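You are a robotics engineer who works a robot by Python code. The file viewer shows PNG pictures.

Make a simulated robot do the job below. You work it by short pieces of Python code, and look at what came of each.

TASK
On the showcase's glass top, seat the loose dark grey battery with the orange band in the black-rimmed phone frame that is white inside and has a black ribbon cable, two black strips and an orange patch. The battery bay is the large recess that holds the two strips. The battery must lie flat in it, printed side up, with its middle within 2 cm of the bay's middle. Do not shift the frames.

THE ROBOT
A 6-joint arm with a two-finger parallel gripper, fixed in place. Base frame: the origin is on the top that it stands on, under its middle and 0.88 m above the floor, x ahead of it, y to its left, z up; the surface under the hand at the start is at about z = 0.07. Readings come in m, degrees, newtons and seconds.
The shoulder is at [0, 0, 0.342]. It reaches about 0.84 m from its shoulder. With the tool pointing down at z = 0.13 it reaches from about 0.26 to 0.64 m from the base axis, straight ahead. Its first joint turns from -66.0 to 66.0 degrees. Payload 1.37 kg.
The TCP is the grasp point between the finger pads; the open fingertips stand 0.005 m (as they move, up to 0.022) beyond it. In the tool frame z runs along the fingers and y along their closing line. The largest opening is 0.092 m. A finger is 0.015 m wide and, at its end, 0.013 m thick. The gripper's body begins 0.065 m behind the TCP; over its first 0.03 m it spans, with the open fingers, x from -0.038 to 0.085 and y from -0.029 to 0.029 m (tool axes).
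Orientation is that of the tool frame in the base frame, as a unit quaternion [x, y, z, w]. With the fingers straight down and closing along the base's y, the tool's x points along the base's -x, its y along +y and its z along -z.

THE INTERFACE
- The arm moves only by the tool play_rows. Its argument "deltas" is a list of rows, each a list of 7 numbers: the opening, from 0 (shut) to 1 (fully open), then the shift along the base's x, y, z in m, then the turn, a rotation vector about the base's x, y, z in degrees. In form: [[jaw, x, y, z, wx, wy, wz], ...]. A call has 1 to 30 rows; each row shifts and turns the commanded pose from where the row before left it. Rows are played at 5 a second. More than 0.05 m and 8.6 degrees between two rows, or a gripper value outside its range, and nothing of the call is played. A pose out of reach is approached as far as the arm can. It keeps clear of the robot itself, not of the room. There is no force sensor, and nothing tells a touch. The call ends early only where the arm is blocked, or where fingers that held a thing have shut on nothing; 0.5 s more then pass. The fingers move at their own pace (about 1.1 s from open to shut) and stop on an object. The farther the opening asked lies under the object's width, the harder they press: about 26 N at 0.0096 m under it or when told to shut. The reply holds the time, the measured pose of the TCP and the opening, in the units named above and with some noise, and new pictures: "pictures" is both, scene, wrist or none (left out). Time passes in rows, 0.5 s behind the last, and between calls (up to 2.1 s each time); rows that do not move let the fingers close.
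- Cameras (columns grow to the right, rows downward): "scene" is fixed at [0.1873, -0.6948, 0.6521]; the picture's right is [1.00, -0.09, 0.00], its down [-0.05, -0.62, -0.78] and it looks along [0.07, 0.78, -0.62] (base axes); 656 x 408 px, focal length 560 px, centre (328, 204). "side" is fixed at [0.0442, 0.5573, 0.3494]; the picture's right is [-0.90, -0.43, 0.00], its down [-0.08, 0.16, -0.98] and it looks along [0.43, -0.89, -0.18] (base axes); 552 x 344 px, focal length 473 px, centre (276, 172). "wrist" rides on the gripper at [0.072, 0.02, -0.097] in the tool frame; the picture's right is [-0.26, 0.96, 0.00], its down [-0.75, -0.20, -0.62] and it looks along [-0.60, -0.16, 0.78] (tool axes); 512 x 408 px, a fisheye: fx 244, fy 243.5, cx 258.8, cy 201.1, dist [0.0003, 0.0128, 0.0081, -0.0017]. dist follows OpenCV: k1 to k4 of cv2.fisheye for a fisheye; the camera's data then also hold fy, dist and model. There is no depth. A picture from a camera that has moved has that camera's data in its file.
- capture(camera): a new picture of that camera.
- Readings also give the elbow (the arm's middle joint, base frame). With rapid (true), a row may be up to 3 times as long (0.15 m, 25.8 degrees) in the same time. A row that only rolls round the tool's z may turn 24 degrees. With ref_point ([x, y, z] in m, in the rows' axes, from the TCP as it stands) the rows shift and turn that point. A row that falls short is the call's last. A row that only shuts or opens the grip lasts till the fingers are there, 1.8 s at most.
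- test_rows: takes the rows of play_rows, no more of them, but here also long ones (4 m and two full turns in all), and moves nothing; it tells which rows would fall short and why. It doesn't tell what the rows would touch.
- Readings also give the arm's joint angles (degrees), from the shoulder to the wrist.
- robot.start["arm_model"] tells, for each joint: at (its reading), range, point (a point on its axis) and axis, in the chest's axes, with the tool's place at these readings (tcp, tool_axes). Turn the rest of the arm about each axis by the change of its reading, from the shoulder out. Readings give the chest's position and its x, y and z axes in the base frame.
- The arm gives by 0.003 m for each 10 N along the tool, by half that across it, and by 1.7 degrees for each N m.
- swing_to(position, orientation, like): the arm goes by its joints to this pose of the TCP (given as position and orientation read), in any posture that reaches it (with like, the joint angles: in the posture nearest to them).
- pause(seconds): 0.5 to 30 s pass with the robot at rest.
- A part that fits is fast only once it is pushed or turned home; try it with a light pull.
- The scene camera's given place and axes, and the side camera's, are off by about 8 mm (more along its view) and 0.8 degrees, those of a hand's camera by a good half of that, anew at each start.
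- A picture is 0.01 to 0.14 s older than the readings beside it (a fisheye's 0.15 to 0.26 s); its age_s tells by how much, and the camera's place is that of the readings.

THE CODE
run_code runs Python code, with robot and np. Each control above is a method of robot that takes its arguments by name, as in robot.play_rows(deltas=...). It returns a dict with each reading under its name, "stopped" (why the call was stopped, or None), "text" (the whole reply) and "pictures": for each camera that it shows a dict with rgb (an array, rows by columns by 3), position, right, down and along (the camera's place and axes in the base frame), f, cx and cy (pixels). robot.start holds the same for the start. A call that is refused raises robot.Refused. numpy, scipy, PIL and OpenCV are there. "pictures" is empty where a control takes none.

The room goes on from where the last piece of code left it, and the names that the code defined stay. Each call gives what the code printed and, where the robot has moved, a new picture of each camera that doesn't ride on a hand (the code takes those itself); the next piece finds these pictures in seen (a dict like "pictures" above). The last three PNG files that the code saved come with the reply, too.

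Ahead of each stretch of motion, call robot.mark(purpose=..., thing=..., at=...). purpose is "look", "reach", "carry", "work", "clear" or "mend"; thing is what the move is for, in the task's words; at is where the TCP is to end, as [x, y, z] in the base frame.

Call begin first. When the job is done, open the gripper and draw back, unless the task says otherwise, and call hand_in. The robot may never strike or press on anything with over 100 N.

Request:
begin()

```text
The code runs in /workdir/runs/start0.
time: 0.0
position: [0.3352, -0.1595, 0.3115]
orientation: [0.0, 1.0, 0.0, 0.0]
width: 0.0921
joint angles: [25.5, 18.4, 0.0, 113.8, 0.0, 47.8, -25.5]
elbow: [0.1291, -0.0634, 0.6756]
chest position: [0.0, -0.0003, 0.3423]
chest axes: [[1.0, 0.0, 0.0], [0.0, 1.0, 0.0], [0.0, 0.0, 1.0]]
at 0 s; pictures: scene, side
```

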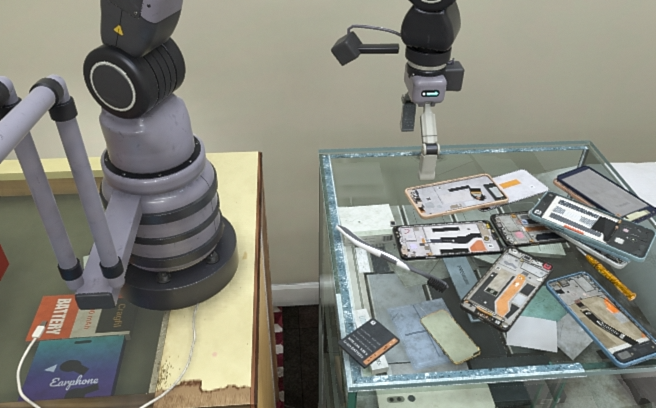

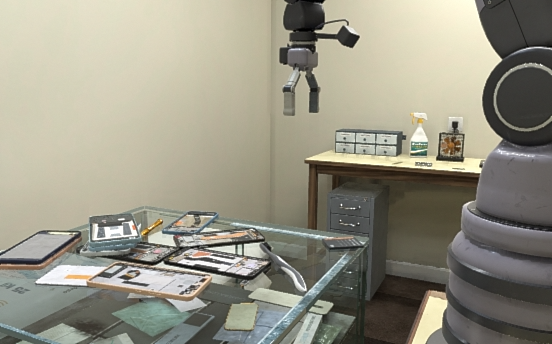

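```python
from PIL import Image
import cv2
print(robot.start.keys())
print(robot.start['arm_model'])
P={}
for c in ['scene','side','wrist']:
    r=robot.capture(camera=c)
    P[c]=r['pictures'][c]
    print({k:v for k,v in P[c].items() if k!='rgb'})
def up(img,box,s,name):
    im=Image.fromarray(img).crop(box); im=im.resize((im.width*s,im.height*s),Image.LANCZOS); im.save(name)
up(P['scene']['rgb'],(320,140,656,408),4,'a.png')
up(P['side']['rgb'],(0,190,400,344),3,'b.png')
up(P['wrist']['rgb'],(0,0,512,408),2,'c.png')
```

```text
dict_keys(['stopped', 'text', 'time', 'position', 'orientation', 'width', 'joint angles', 'elbow', 'chest position', 'chest axes', 'pictures', 'arm_model'])
{'at': [25.53, 18.4, 0.0, 113.79, -0.04, 47.8, -25.49], 'range': [[-64.0, 64.0], [-84.0, 118.0], [0.0, 0.0], [2.0, 147.0], [-164.0, 164.0], [-115.0, 115.0], [-172.0, 172.0]], 'point': [[0.0, 0.0, -0.122], [0.0, 0.0, 0.0], [0.0306, -0.0146, 0.102], [0.1282, -0.0612, 0.3305], [0.2069, -0.0988, 0.2925], [0.3349, -0.16, 0.1639], [0.3349, -0.16, 0.0959]], 'axis': [[0.0, 0.0, -1.0], [0.431, 0.9024, 0.0], [0.0, 0.0, 0.0], [0.431, 0.9024, 0.0], [0.6685, -0.3193, -0.6716], [0.4306, 0.9026, -0.0005], [-0.0001, -0.0005, -1.0]], 'slides': [False, False, False, False, False, False, False], 'tcp': [0.3349, -0.1601, -0.0301], 'tool_axes': [[-1.0, 0.0002, 0.0001], [0.0002, 1.0, -0.0005], [-0.0001, -0.0005, -1.0]]}
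{'position': array([ 0.1873, -0.6948,  0.6521]), 'right': array([ 0.9962, -0.0868,  0.    ]), 'down': array([-0.0538, -0.6181, -0.7843]), 'along': array([ 0.0681,  0.7813, -0.6204]), 'f': 560.5, 'cx': 328.0, 'cy': 204.0, 'age_s': 0.042}
{'position': array([0.0442, 0.5573, 0.3494]), 'right': array([-0.9017, -0.4323,  0.    ]), 'down': array([-0.0759,  0.1583, -0.9845]), 'along': array([ 0.4256, -0.8877, -0.1756]), 'f': 472.6, 'cx': 276.0, 'cy': 172.0, 'age_s': 0.025}
{'position': array([ 0.2635, -0.1402,  0.4089]), 'right': array([2.613e-01, 9.652e-01, 9.000e-04]), 'down': array([ 0.7532, -0.2044,  0.6252]), 'along': array([ 0.6037, -0.1627, -0.7804]), 'f': 244.0, 'cx': 258.8, 'cy': 201.1, 'fy': 243.5, 'dist': array([ 0.0003,  0.0128,  0.0081, -0.0017]), 'model': 'fisheye', 'age_s': 0.183}
at 0 s; pictures: a.png, b.png, c.png
```

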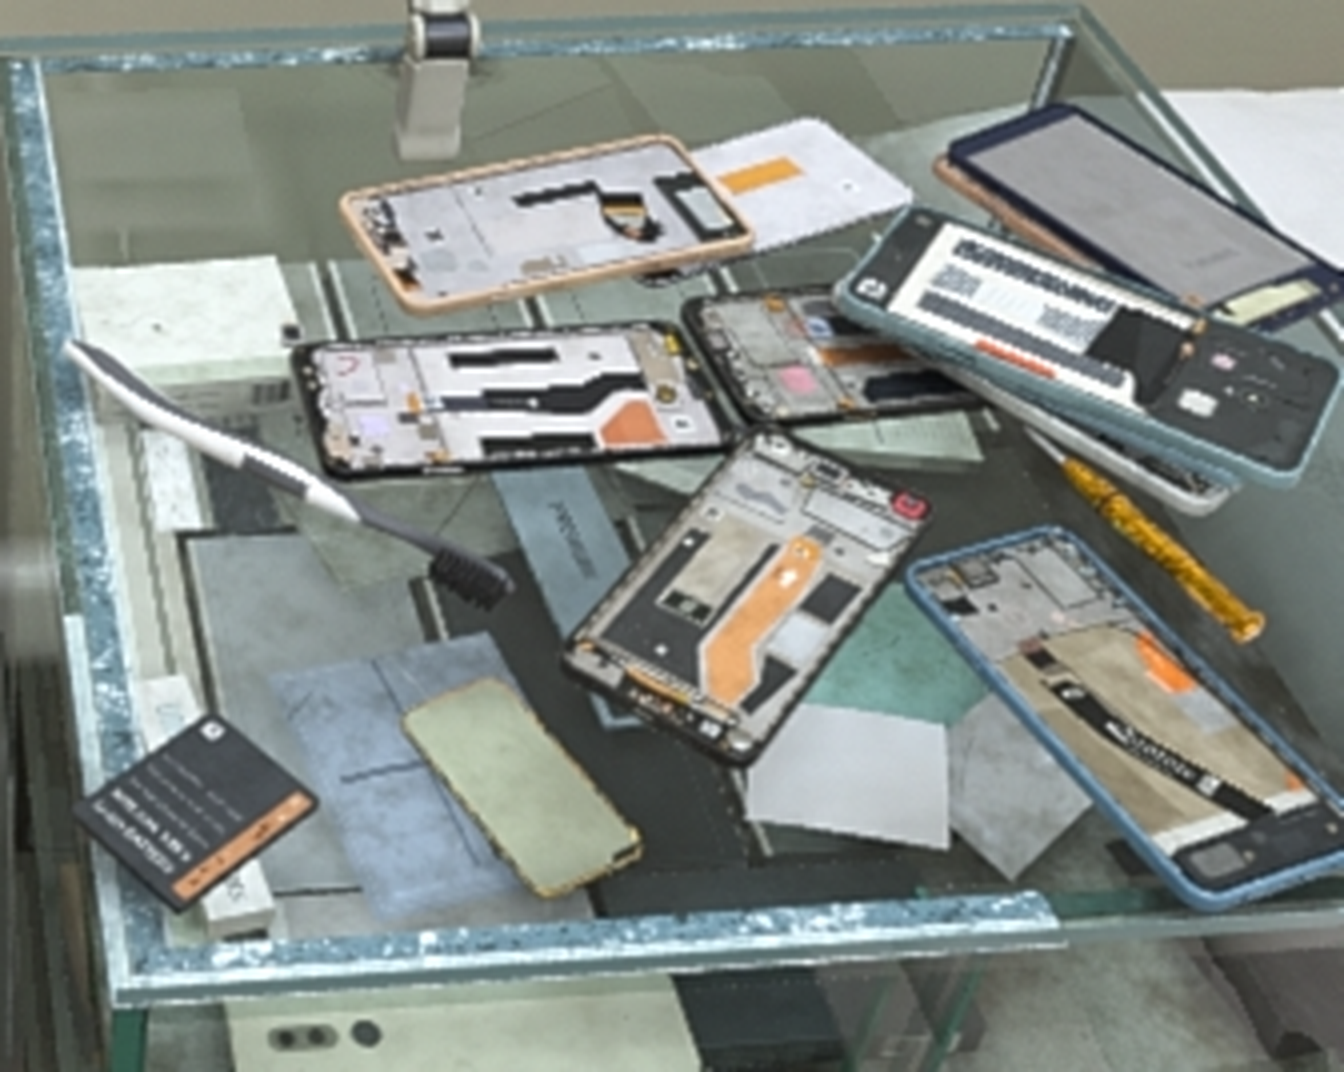

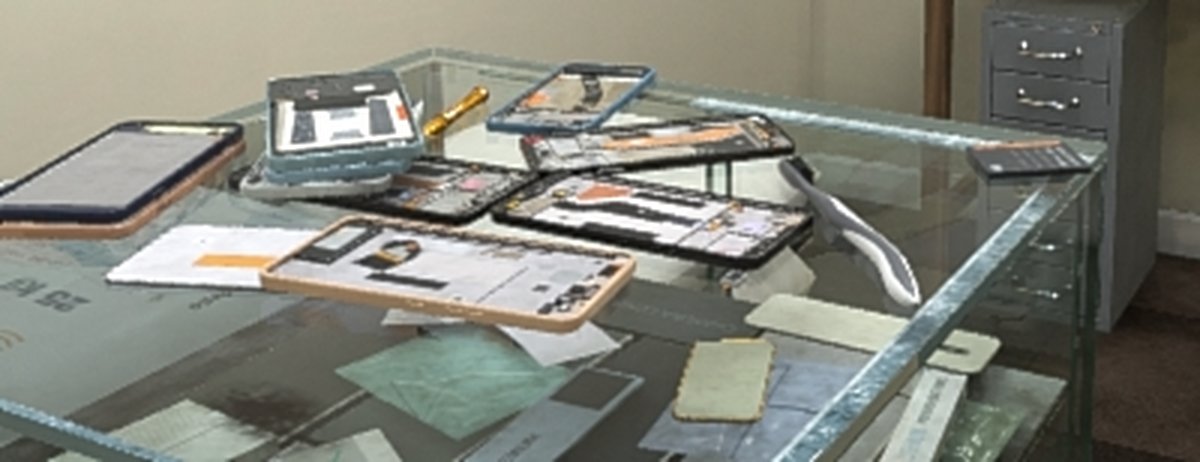

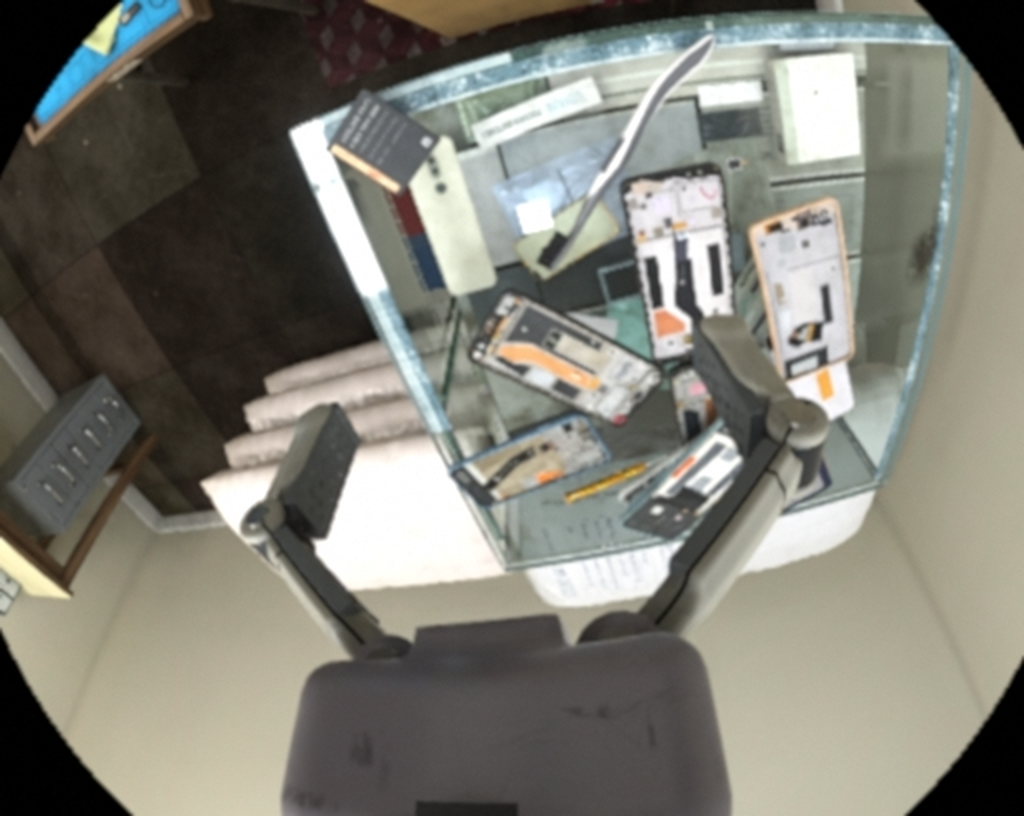

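```python
from scipy.spatial.transform import Rotation as R
def avg(cam,n=8):
    ps=[robot.capture(camera=cam)['pictures'][cam] for i in range(n)]
    p=dict(ps[-1]); p['rgb']=np.mean([q['rgb'].astype(float) for q in ps],0).round().astype(np.uint8)
    for k in ['position','right','down','along']: p[k]=np.mean([q[k] for q in ps],0)
    return p
def Rm(p): return np.array([p['right'],p['down'],p['along']]).T
def ray(p,uv):
    u,v=uv
    x=(u-p['cx'])/p['f']; y=(v-p['cy'])/p.get('fy',p['f'])
    if p.get('model')=='fisheye':
        td=np.hypot(x,y); t=td; k=p['dist']
        for i in range(20): t=td/(1+k[0]*t**2+k[1]*t**4+k[2]*t**6+k[3]*t**8)
        d=np.array([x/td*np.sin(t),y/td*np.sin(t),np.cos(t)])
    else: d=np.array([x,y,1.]); 
    d=Rm(p)@d
    return d/np.linalg.norm(d)
def proj(p,X):
    X=np.asarray(X,float); c=(X-p['position'])@Rm(p)
    if p.get('model')=='fisheye':
        r=np.hypot(c[...,0],c[...,1]); t=np.arctan2(r,c[...,2]); k=p['dist']
        td=t*(1+k[0]*t**2+k[1]*t**4+k[2]*t**6+k[3]*t**8)
        x=c[...,0]/r*td; y=c[...,1]/r*td
    else: x=c[...,0]/c[...,2]; y=c[...,1]/c[...,2]
    return np.stack([x*p['f']+p['cx'],y*p.get('fy',p['f'])+p['cy']],-1)
def onz(p,uv,z):
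    d=ray(p,uv); return p['position']+d*(z-p['position'][2])/d[2]
def tri(obs):
    A=np.zeros((3,3)); b=np.zeros(3)
    for p,uv in obs:
        d=ray(p,uv); M=np.eye(3)-np.outer(d,d); A+=M; b+=M@p['position']
    X=np.linalg.solve(A,b)
    return X,[np.round(proj(p,X)-uv,1) for p,uv in obs]
def upg(img,box,s,name,step=10):
    im=Image.fromarray(img).crop(box); im=np.array(im.resize((im.width*s,im.height*s),Image.BICUBIC))
    for u in range((box[0]//step+1)*step,box[2],step):
        x=int((u-box[0]+.5)*s); cv2.line(im,(x,0),(x,8),(255,0,0),1); cv2.putText(im,str(u),(x-14,22),0,.42,(255,0,0),1)
    for v in range((box[1]//step+1)*step,box[3],step):
        y=int((v-box[1]+.5)*s); cv2.line(im,(0,y),(8,y),(255,0,0),1); cv2.putText(im,str(v),(10,y+4),0,.42,(255,0,0),1)
    Image.fromarray(im).save(name)
def ortho(p,xr,yr,z,res=0.0002,grid=0.01):
    xs=np.arange(xr[0],xr[1],res); ys=np.arange(yr[1],yr[0],-res)
    X,Y=np.meshgrid(xs,ys); uv=proj(p,np.stack([X,Y,np.full_like(X,z)],-1)).astype(np.float32)
    im=cv2.remap(p['rgb'],uv[...,0],uv[...,1],cv2.INTER_CUBIC)
    if grid:
        for x in np.arange(np.ceil(xr[0]/grid)*grid,xr[1],grid):
            i=int(round((x-xr[0])/res)); cv2.line(im,(i,0),(i,10),(255,0,0),1); cv2.putText(im,'%d'%round(x*1000),(i-12,22),0,.38,(255,0,0),1)
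            for y in np.arange(np.ceil(yr[0]/grid)*grid,yr[1],grid):
                j=int(round((yr[1]-y)/res)); cv2.circle(im,(i,j),1,(255,0,0),-1)
        for y in np.arange(np.ceil(yr[0]/grid)*grid,yr[1],grid):
            j=int(round((yr[1]-y)/res)); cv2.putText(im,'%d'%round(y*1000),(2,j+4),0,.38,(255,0,0),1)
    return im
P={c:avg(c) for c in ['scene','side','wrist']}
P0=P
upg(P['scene']['rgb'],(330,305,410,380),12,'a.png')
upg(P['side']['rgb'],(310,222,380,262),14,'b.png')
upg(P['wrist']['rgb'],(150,35,230,110),12,'c.png')
```

```text
at 0 s; pictures: a.png, b.png, c.png
```

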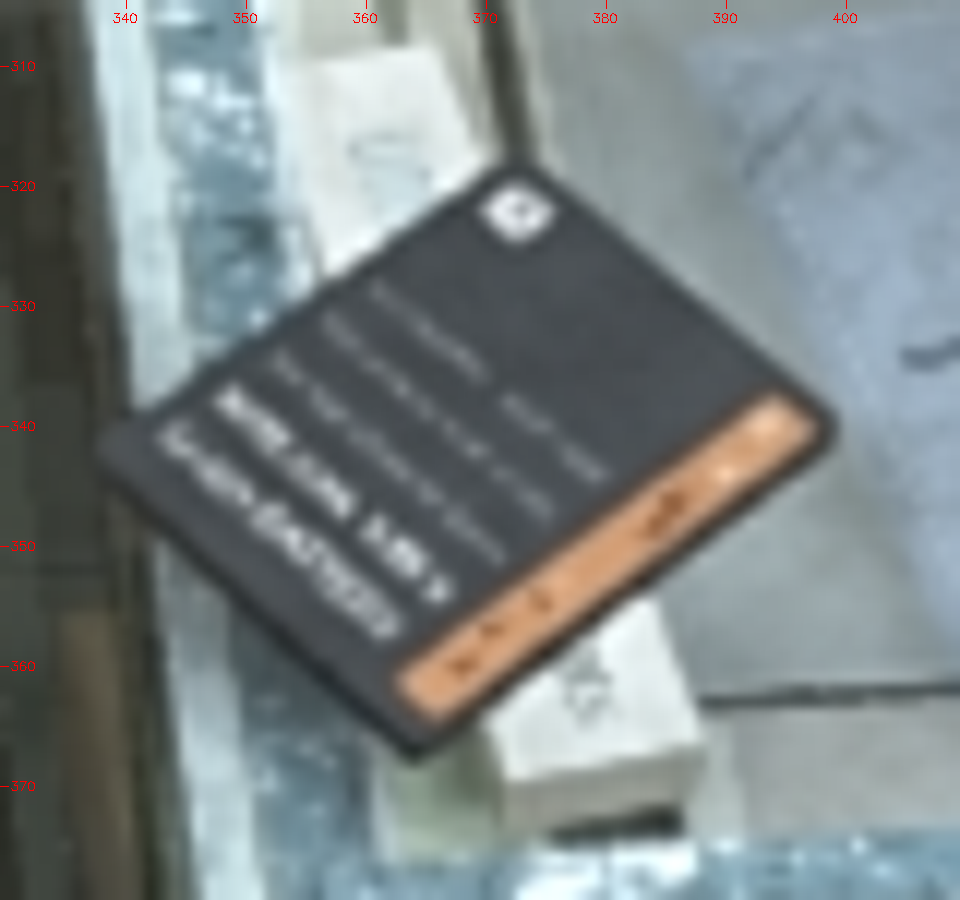

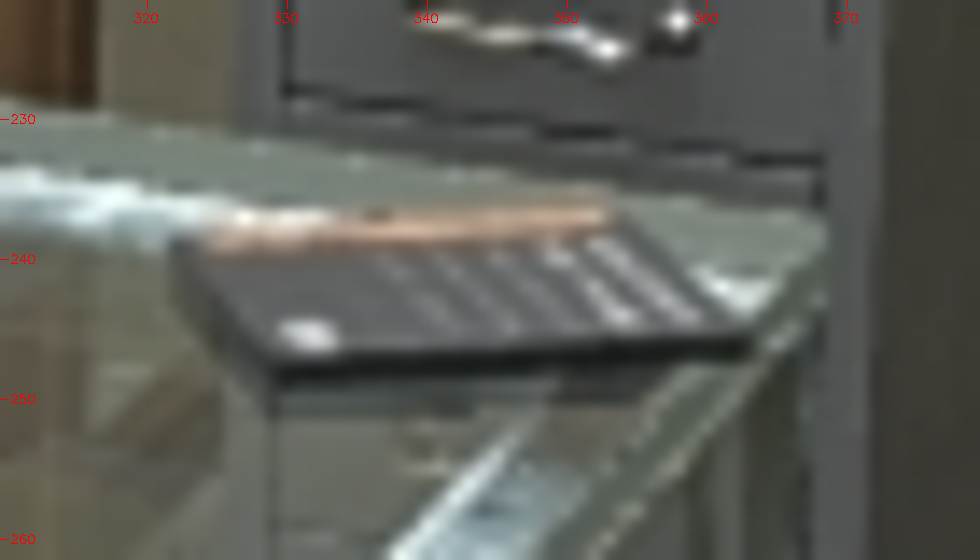

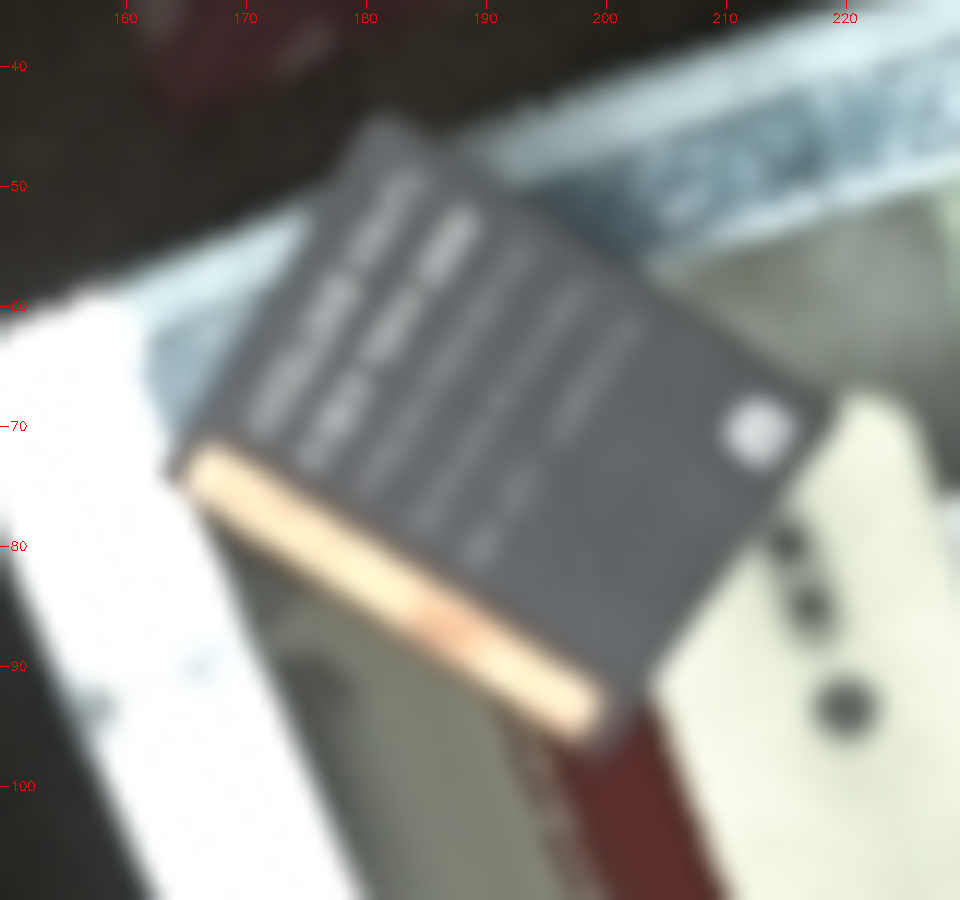

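```python
S,D,W=P['scene'],P['side'],P['wrist']
pts={'qr':[(372.7,322.2),(331.5,245.2),(212.7,70.5)],
'cQR':[(372.7,317.3),(328.8,247.3),(220,68.5)],
'cOut':[(337,341.5),(363.5,245),(181,43.3)],
'cB1':[(364,366.5),(353.5,236),(162.5,74)],
'cB2':[(399.7,339),(321.5,238.3),(199.7,98.5)]}
for k,v in pts.items():
    print(k,*tri(list(zip([S,D,W],v))), tri([(S,v[0]),(W,v[2])])[0], onz(S,v[0],.075),onz(W,v[2],.075))
upg(P['scene']['rgb'],(385,210,515,270),10,'a.png')
upg(P['side']['rgb'],(155,235,285,290),10,'b.png')
upg(P['wrist']['rgb'],(295,72,385,190),9,'c.png')
```

```text
qr [ 0.29441931 -0.21272007  0.0700768 ] [array([ 4.1, -3.3]), array([4.9, 2.3]), array([0. , 2.2])] [ 0.29057006 -0.21287446  0.06408363] [ 0.28732852 -0.2218142   0.075     ] [ 0.29100795 -0.2107144   0.075     ]
cQR [ 0.29564897 -0.20285985  0.06873951] [array([ 3.8, -3.5]), array([5.1, 2.5]), array([-0. ,  2.7])] [ 0.29171557 -0.20278849  0.06196862] [ 0.28855747 -0.21364743  0.075     ] [ 0.29148706 -0.20052694  0.075     ]
cOut [ 0.24361843 -0.24089771  0.07035342] [array([ 4., -3.]), array([5.2, 1.7]), array([0.3, 2.7])] [ 0.23899887 -0.24143134  0.06546138] [ 0.23763854 -0.24871579  0.075     ] [ 0.24019513 -0.23869144  0.075     ]
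cB1 [ 0.27373819 -0.2815434   0.07063006] [array([ 4.8, -3.2]), array([5. , 1.9]), array([0.3, 2.2])] [ 0.26924911 -0.28251783  0.066045  ] [ 0.26659428 -0.28873559  0.075     ] [ 0.27047587 -0.27898044  0.075     ]
cB2 [ 0.32557068 -0.24341405  0.06971999] [array([ 4.7, -3. ]), array([4.2, 2.1]), array([0. , 1.1])] [ 0.32227067 -0.24401452  0.0652626 ] [ 0.31749263 -0.25174559  0.075     ] [ 0.32309175 -0.24131828  0.075     ]
at 0 s; pictures: a.png, b.png, c.png
```

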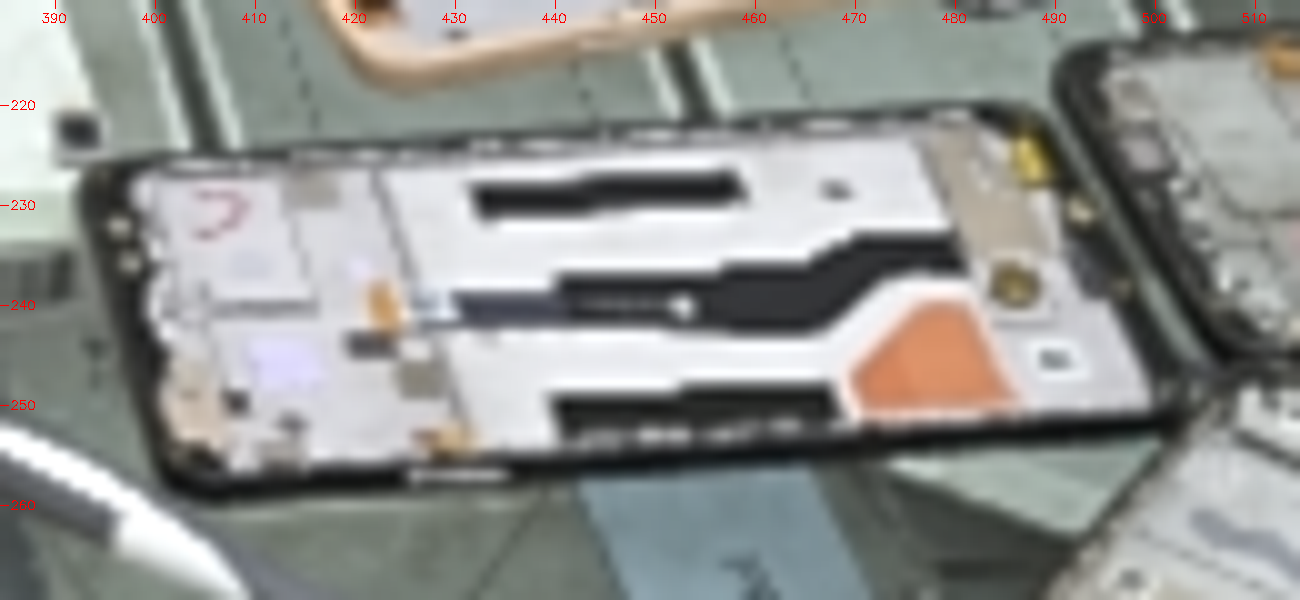

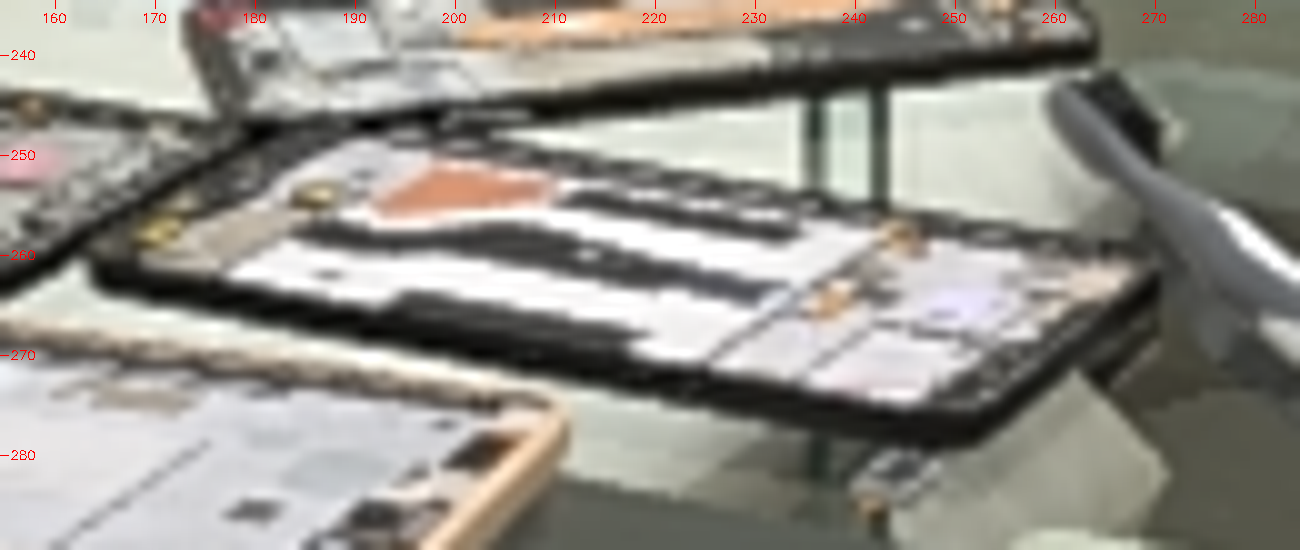

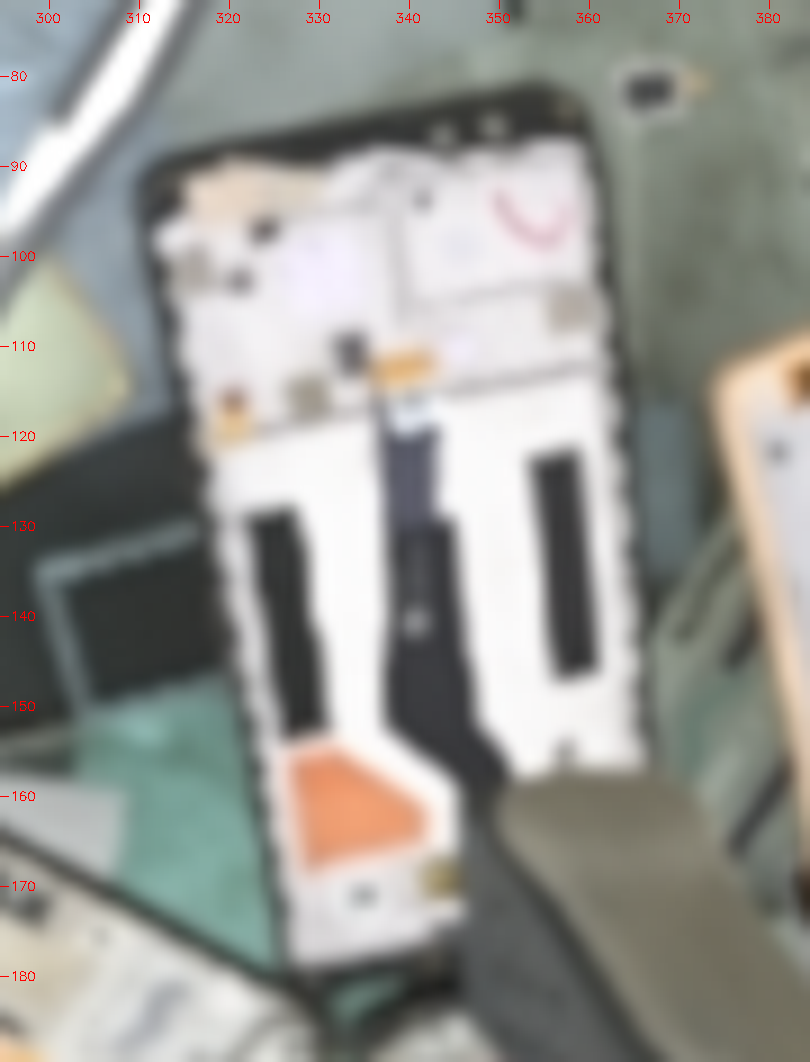

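```python
pts.update({'dot':[(452.7,240),(213.3,259.8),(340.7,140.6)],
'or':[(423,240),(237.5,264.8),(339.5,112.3)],
'coin':[(486,238),(186,254),(343.5,169)],
'hole':[(468,228.5),(187.3,262),(357.5,155)],
'hole2':[(490,245.5),(191,252),(335,171)],
'lil':[(413,246),(251,264.7),(330.5,101.5)],
'or2':[(429,253.5),(244.3,258.2),(320.5,117.8)]})
for k,v in pts.items():
    print(k,*tri(list(zip([S,D,W],v))), onz(S,v[0],.073).round(4),onz(W,v[2],.073).round(4))
Image.fromarray(np.vstack([ortho(p,(.31,.53),(-.16,-.03),.073,.0002) for p in (S,W)])).save('a.png')
upg(S['rgb'],(385,70,475,190),9,'b.png')
upg(D['rgb'],(265,40,335,125),12,'c.png')
```

```text
qr [ 0.29441931 -0.21272007  0.0700768 ] [array([ 4.1, -3.3]), array([4.9, 2.3]), array([0. , 2.2])] [ 0.2877 -0.2202  0.073 ] [ 0.2912 -0.2111  0.073 ]
cQR [ 0.29564897 -0.20285985  0.06873951] [array([ 3.8, -3.5]), array([5.1, 2.5]), array([-0. ,  2.7])] [ 0.2889 -0.212   0.073 ] [ 0.2917 -0.2009  0.073 ]
cOut [ 0.24361843 -0.24089771  0.07035342] [array([ 4., -3.]), array([5.2, 1.7]), array([0.3, 2.7])] [ 0.2378 -0.2472  0.073 ] [ 0.2401 -0.2393  0.073 ]
cB1 [ 0.27373819 -0.2815434   0.07063006] [array([ 4.8, -3.2]), array([5. , 1.9]), array([0.3, 2.2])] [ 0.2669 -0.2873  0.073 ] [ 0.2705 -0.2798  0.073 ]
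cB2 [ 0.32557068 -0.24341405  0.06971999] [array([ 4.7, -3. ]), array([4.2, 2.1]), array([0. , 1.1])] [ 0.3179 -0.2502  0.073 ] [ 0.3234 -0.2419  0.073 ]
dot [ 0.44403276 -0.0572177   0.06896673] [array([ 3.3, -4.4]), array([4.1, 3.9]), array([-0.9,  1. ])] [ 0.4345 -0.0712  0.073 ] [ 0.4405 -0.0566  0.073 ]
or [ 0.39697408 -0.05435552  0.06969584] [array([ 3.1, -4.2]), array([4.3, 3.8]), array([-1. ,  1.4])] [ 0.3889 -0.0673  0.073 ] [ 0.3938 -0.0534  0.073 ]
coin [ 0.49756525 -0.05697486  0.06972533] [array([ 3.5, -4.8]), array([4. , 4.2]), array([-0.9,  0.8])] [ 0.487  -0.0712  0.073 ] [ 0.494  -0.0562  0.073 ]
hole [ 0.47620575 -0.03072651  0.06857046] [array([ 3.3, -4.8]), array([4. , 4.3]), array([-1.1,  0.8])] [ 0.4656 -0.0468  0.073 ] [ 0.4725 -0.0301  0.073 ]
hole2 [ 0.49908963 -0.07236083  0.06799457] [array([ 3.3, -5. ]), array([3.7, 4.2]), array([-1.2,  0.8])] [ 0.4878 -0.0884  0.073 ] [ 0.4945 -0.0712  0.073 ]
lil [ 0.37861851 -0.06566922  0.06888868] [array([ 3. , -4.3]), array([4.5, 3.9]), array([-1.1,  1.9])] [ 0.3707 -0.0793  0.073 ] [ 0.3748 -0.0646  0.073 ]
or2 [ 0.40042076 -0.08421576  0.06928012] [array([ 3.7, -4.7]), array([4.8, 4.1]), array([-1. ,  1.6])] [ 0.3912 -0.0977  0.073 ] [ 0.3967 -0.083   0.073 ]
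at 0 s; pictures: a.png, b.png, c.png
```

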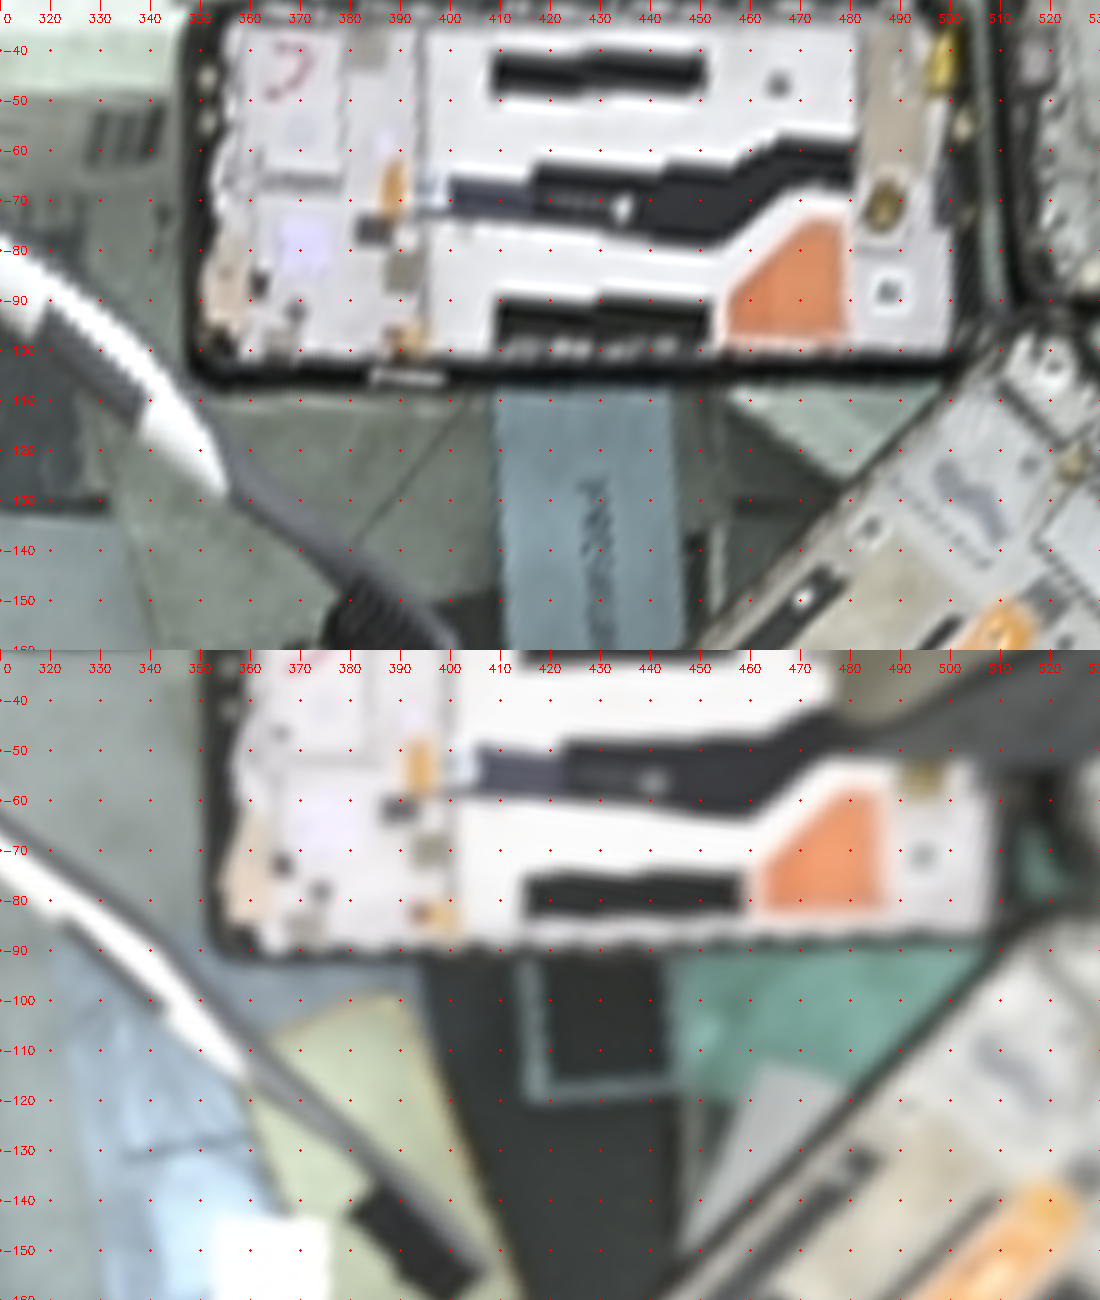

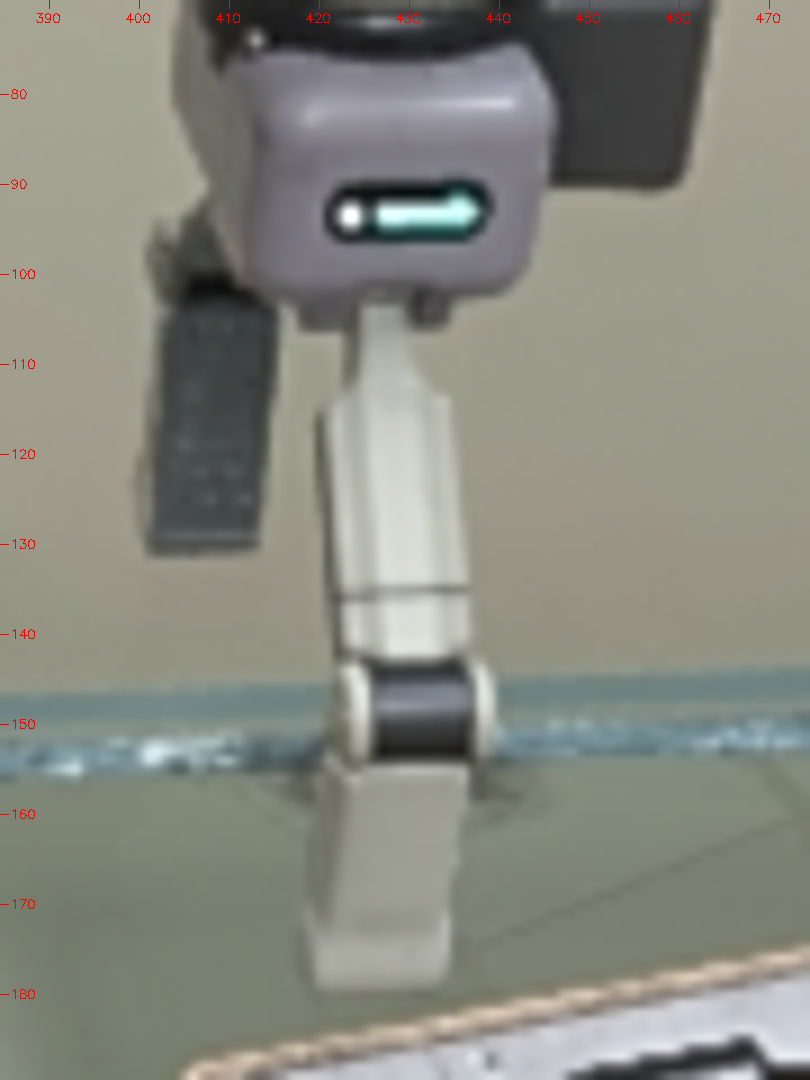

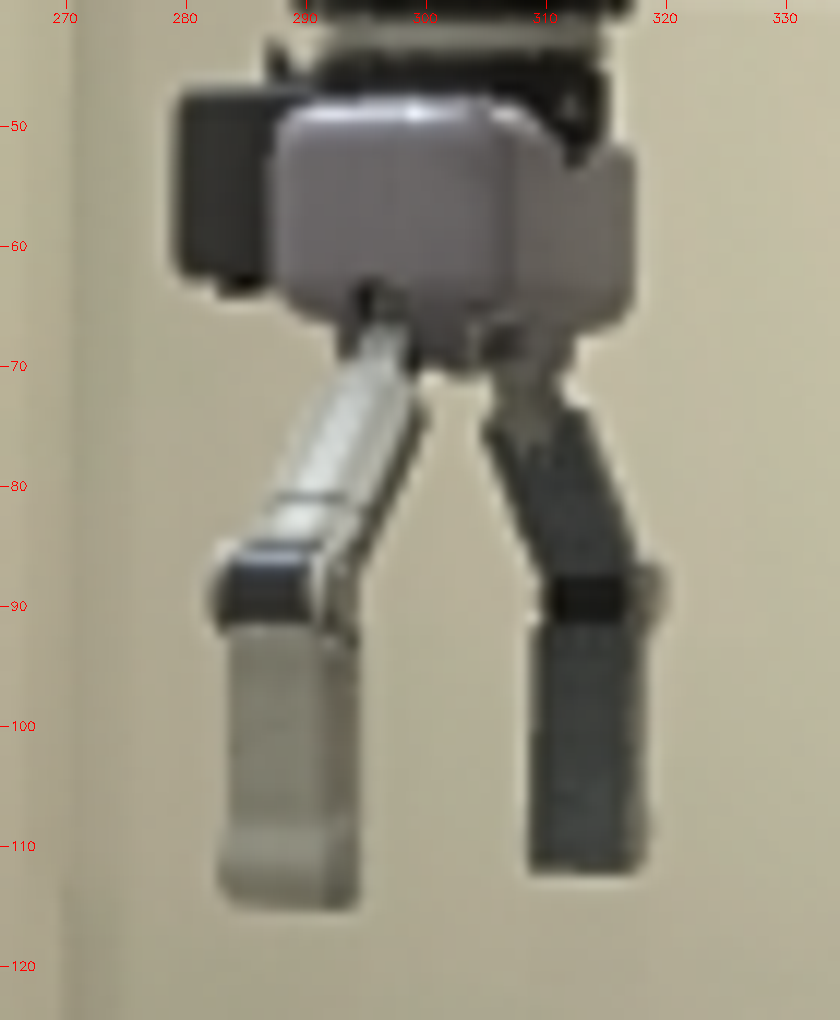

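```python
def state(n=10):
    rs=[robot.capture(camera='side') for i in range(n)]
    q=np.array([r['orientation'] for r in rs]); 
    return dict(p=np.mean([r['position'] for r in rs],0),R=R.from_quat(q).mean(),w=np.mean([r['width'] for r in rs]),sd=np.std([r['position'] for r in rs],0),t=rs[-1]['time'])
r=robot.capture(camera='side'); print(r['text'])
try:
    s0=state(); print(s0, s0['R'].as_matrix())
except Exception as e: print(e)
upg(W['rgb'],(110,185,200,285),10,'a.png')
upg(W['rgb'],(335,145,425,245),10,'b.png')
tp=np.array(robot.start['position'])
for sx in (-1,1):
  for sy in (-1,1):
    X=tp+[sx*.0075,sy*.046,-.005]
    print(sx,sy,[proj(p,X).round(1) for p in (S,D,W)])
```

```text
taken
'orientation'
-1 -1 [array([418., 168.]), array([319.5, 113.3]), array([174.8, 196.9])]
-1 1 [array([401.9, 124.8]), array([298.4, 116.2]), array([344.7, 158.4])]
1 -1 [array([431.7, 167.3]), array([311.3, 113.1]), array([186.3, 216.4])]
1 1 [array([414.1, 124.3]), array([289.5, 115.9]), array([346.4, 182.6])]
at 0 s; pictures: a.png, b.png
```

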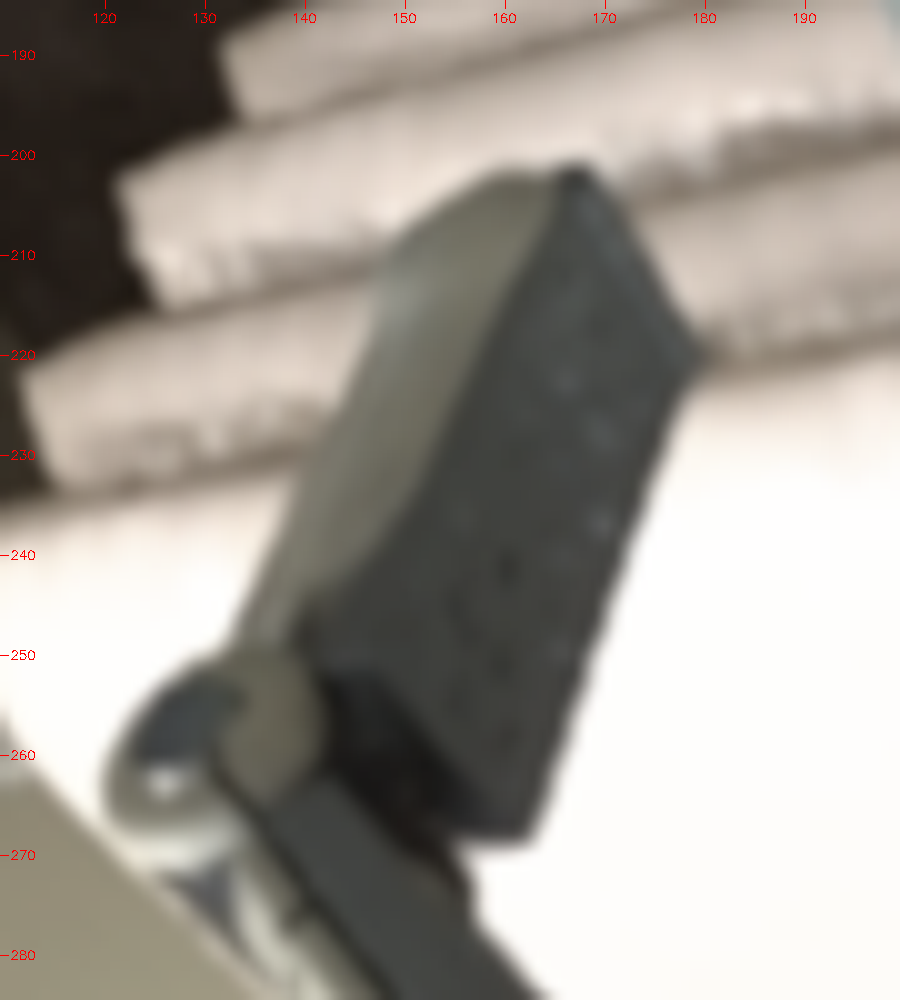

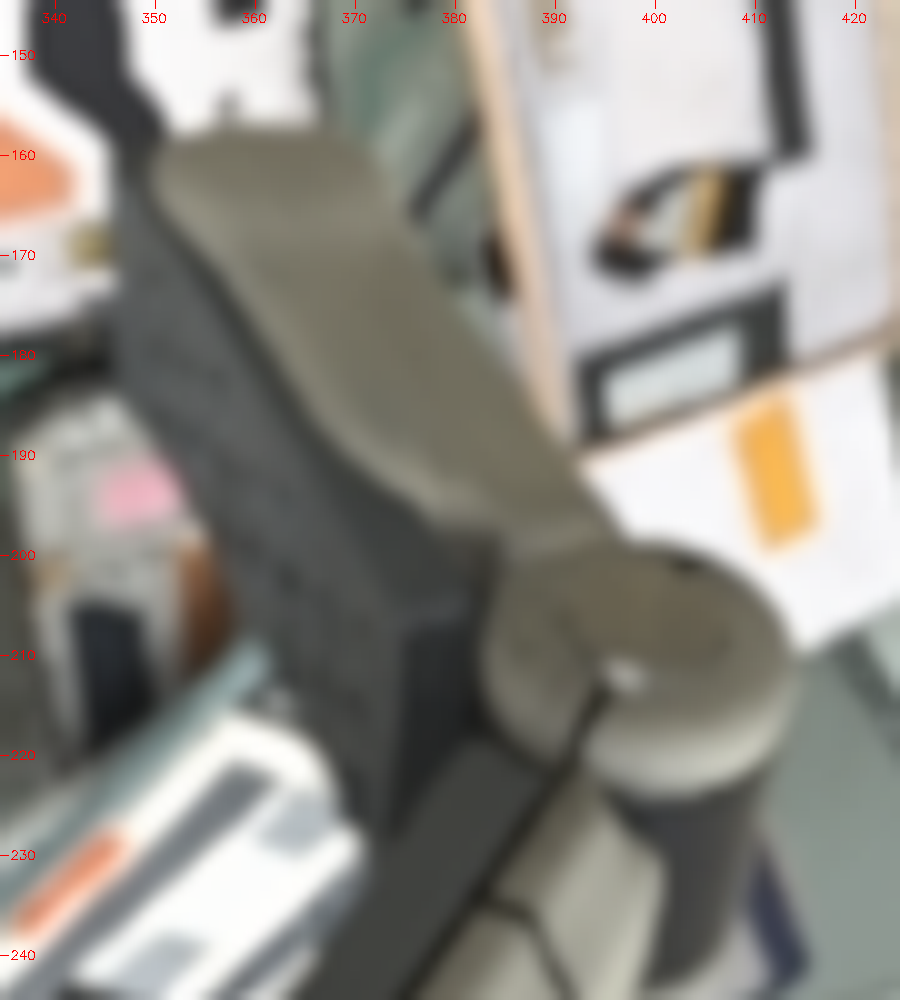

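```python
from scipy.optimize import least_squares
def corr(p,c):
    q=dict(p); M=Rm(p); q['position']=p['position']+M@c[:3]
    M2=M@R.from_rotvec(c[3:6]).as_matrix(); q['right'],q['down'],q['along']=M2.T
    return q
views={'S0':('scene',S),'D0':('side',D),'W0':('wrist',W)}
# wrist camera nominal in tool frame
R0=R.from_quat(robot.start['orientation']).as_matrix()
print(robot.start['position'],robot.start['orientation'])
w0=robot.start['pictures'].get('wrist'); print(w0 and w0['position'], W['position'], R0.T@(W['position']-tp), R0.T@Rm(W))
obs=[]  # (view, name, uv, sigma)
for k,v in pts.items():
    for vn,uv in zip(['S0','D0','W0'],v): obs.append((vn,k,uv,0.5 if k[0]!='c' else .7))
known=[]
def tipw(sx,sy): return tp+[sx*.0075,sy*.046,-.005]
known+=[('W0',tipw(-1,-1),(168.5,200.3),1),('W0',tipw(1,-1),(180,220),1),('W0',tipw(-1,1),(345.3,159),1),('W0',tipw(1,1),(346,183),1),
('S0',tipw(-1,1),(400.8,131.2),.7),('S0',tipw(1,1),(413.3,130.5),.7),('D0',tipw(1,-1),(308.7,112.3),.6),('D0',tipw(-1,-1),(316.8,112.3),.7),('D0',tipw(-1,1),(294.5,115.2),.6)]
CI={'scene':0,'side':1,'wrist':2}
def BA(verbose=True):
    names=sorted({o[1] for o in obs}); 
    X0=[tri([(views[o[0]][1],o[2]) for o in obs if o[1]==n])[0] for n in names]
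    def res(x):
        C=x[:18].reshape(3,6); X=x[18:].reshape(-1,3)
        V={k:corr(p,C[CI[c]]) for k,(c,p) in views.items()}
        r=[]
        for vn,n,uv,s in obs: r+=list((proj(V[vn],X[names.index(n)])-uv)/s)
        for vn,Xk,uv,s in known: r+=list((proj(V[vn],Xk)-uv)/s)
        for i,f in enumerate([1,1,.55]):
            r+=list(C[i,:3]/(np.array([.005,.005,.008])*f))+list(C[i,3:]/np.radians(.55*f))
        return np.array(r)
    sol=least_squares(res,np.r_[np.zeros(18),np.ravel(X0)],x_scale=.001,loss='soft_l1',f_scale=2)
    cov=np.linalg.inv(sol.jac.T@sol.jac); sd=np.sqrt(np.diag(cov))
    C=sol.x[:18].reshape(3,6); X=dict(zip(names,sol.x[18:].reshape(-1,3)))
    if verbose:
        print('cost',sol.cost,len(sol.fun)); print((C[:,:3]*1000).round(1),np.degrees(C[:,3:]).round(2))
        for i,n in enumerate(names):
            if n[0]!='_': print(n,(X[n]*1000).round(1),(sd[18+3*i:21+3*i]*1000).round(1))
        print(sol.fun[2*len(obs):-18].round(1))
    return C,X
C,X=BA()
```

```text
[0.3352, -0.1595, 0.3115] [0.0, 1.0, 0.0, 0.0]
[ 0.2635 -0.1402  0.4089] [ 0.2635 -0.1402  0.4089] [ 0.0717  0.0193 -0.0974] [[-2.613e-01 -7.532e-01 -6.037e-01]
 [ 9.652e-01 -2.044e-01 -1.627e-01]
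 [-9.000e-04 -6.252e-01  7.804e-01]]
cost 10.041757852445922 108
[[ 0.3 -3.7  8.8]
 [ 4.5 -0.2 -1.6]
 [ 1.6 -1.3  5.1]] [[ 0.37  0.24 -0.42]
 [-0.2   0.14 -0.68]
 [ 0.    0.11  0.25]]
cB1 [ 272.7 -275.    74.2] [1.3 1.6 2.3]
cB2 [ 323.9 -237.6   73.9] [1.3 1.4 2.3]
cOut [ 243.2 -235.1   74.1] [1.3 1.4 2.3]
cQR [ 294.5 -197.9   72.7] [1.2 1.3 2.3]
coin [494.2 -55.   73.4] [2.  1.6 2.4]
dot [441.3 -55.2  72.8] [1.6 1.4 2.2]
hole [473.3 -29.1  72.2] [1.8 1.5 2.3]
hole2 [495.7 -70.1  71.7] [1.9 1.4 2.3]
lil [376.7 -63.5  72.9] [1.3 1.3 2.1]
or [394.8 -52.4  73.6] [1.3 1.4 2.2]
or2 [398.1 -81.8  73.3] [1.4 1.3 2.2]
qr [ 293.3 -207.6   74.1] [1.1 1.2 2.2]
[-0.1 -0.7  0.7 -0.4 -0.7 -0.1  0.4  1.  -0.1 -0.1 -0.3  0.3 -0.8 -0.4
 -0.6  0.1  0.9 -0.4]
at 0 s; pictures: none, as the robot has not moved
```

```python
Rdown=R.from_quat([0,1,0,0])
def Ryaw(a): return R.from_euler('z',a,degrees=True)*Rdown
cmd=dict(p=np.array(robot.start['position']),R=Rdown,j=1.0)
def rows_to(p,Rt,j,n):
    s=(1-np.cos(np.linspace(0,np.pi,n+1)))/2
    dp=np.array(p)-cmd['p']; dr=(Rt*cmd['R'].inv()).as_rotvec(degrees=True)
    return [[float(cmd['j']+(j-cmd['j'])*s[i+1])]+list(map(float,dp*(s[i+1]-s[i])))+list(map(float,dr*(s[i+1]-s[i]))) for i in range(n)]
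log=[]
def play(rows,p,Rt,j):
    r=robot.play_rows(deltas=rows); cmd.update(p=np.array(p,float),R=Rt,j=j); log.append(r); print(r['text']); print('stopped',r['stopped']); return r
def go(p,Rt,j,n): return play(rows_to(p,Rt,j,n),p,Rt,j)
tgt=[.2836,-.2364,.145]
rows=rows_to(tgt,Ryaw(-54),.86,11)
print(robot.test_rows(deltas=rows)['text'])
robot.mark(purpose='reach',thing='the loose dark grey battery with the orange band',at=[.2836,-.2364,.086])
r1=go(tgt,Ryaw(-54),.86,11)
P1={c:avg(c) for c in ['scene','side','wrist']}
up(P1['wrist']['rgb'],(0,0,512,408),3,'a.png')
```

```text
every row is in reach
time: 2.7
position: [0.2836, -0.237, 0.1456]
orientation: [0.454, 0.891, -0.001, -0.002]
width: 0.0798
joint angles: [39.8, 39.8, 0.0, 122.0, 0.0, 18.4, 14.3]
elbow: [0.1911, -0.1651, 0.5976]
joints allow a turn about the tool's z of: [160.0, -180.0]
chest position: [0.0, -0.0003, 0.3423]
chest axes: [[1.0, 0.0, 0.0], [0.0, 1.0, 0.0], [0.0, 0.0, 1.0]]
stopped None
at 3 s; pictures: scene, side, a.png
```

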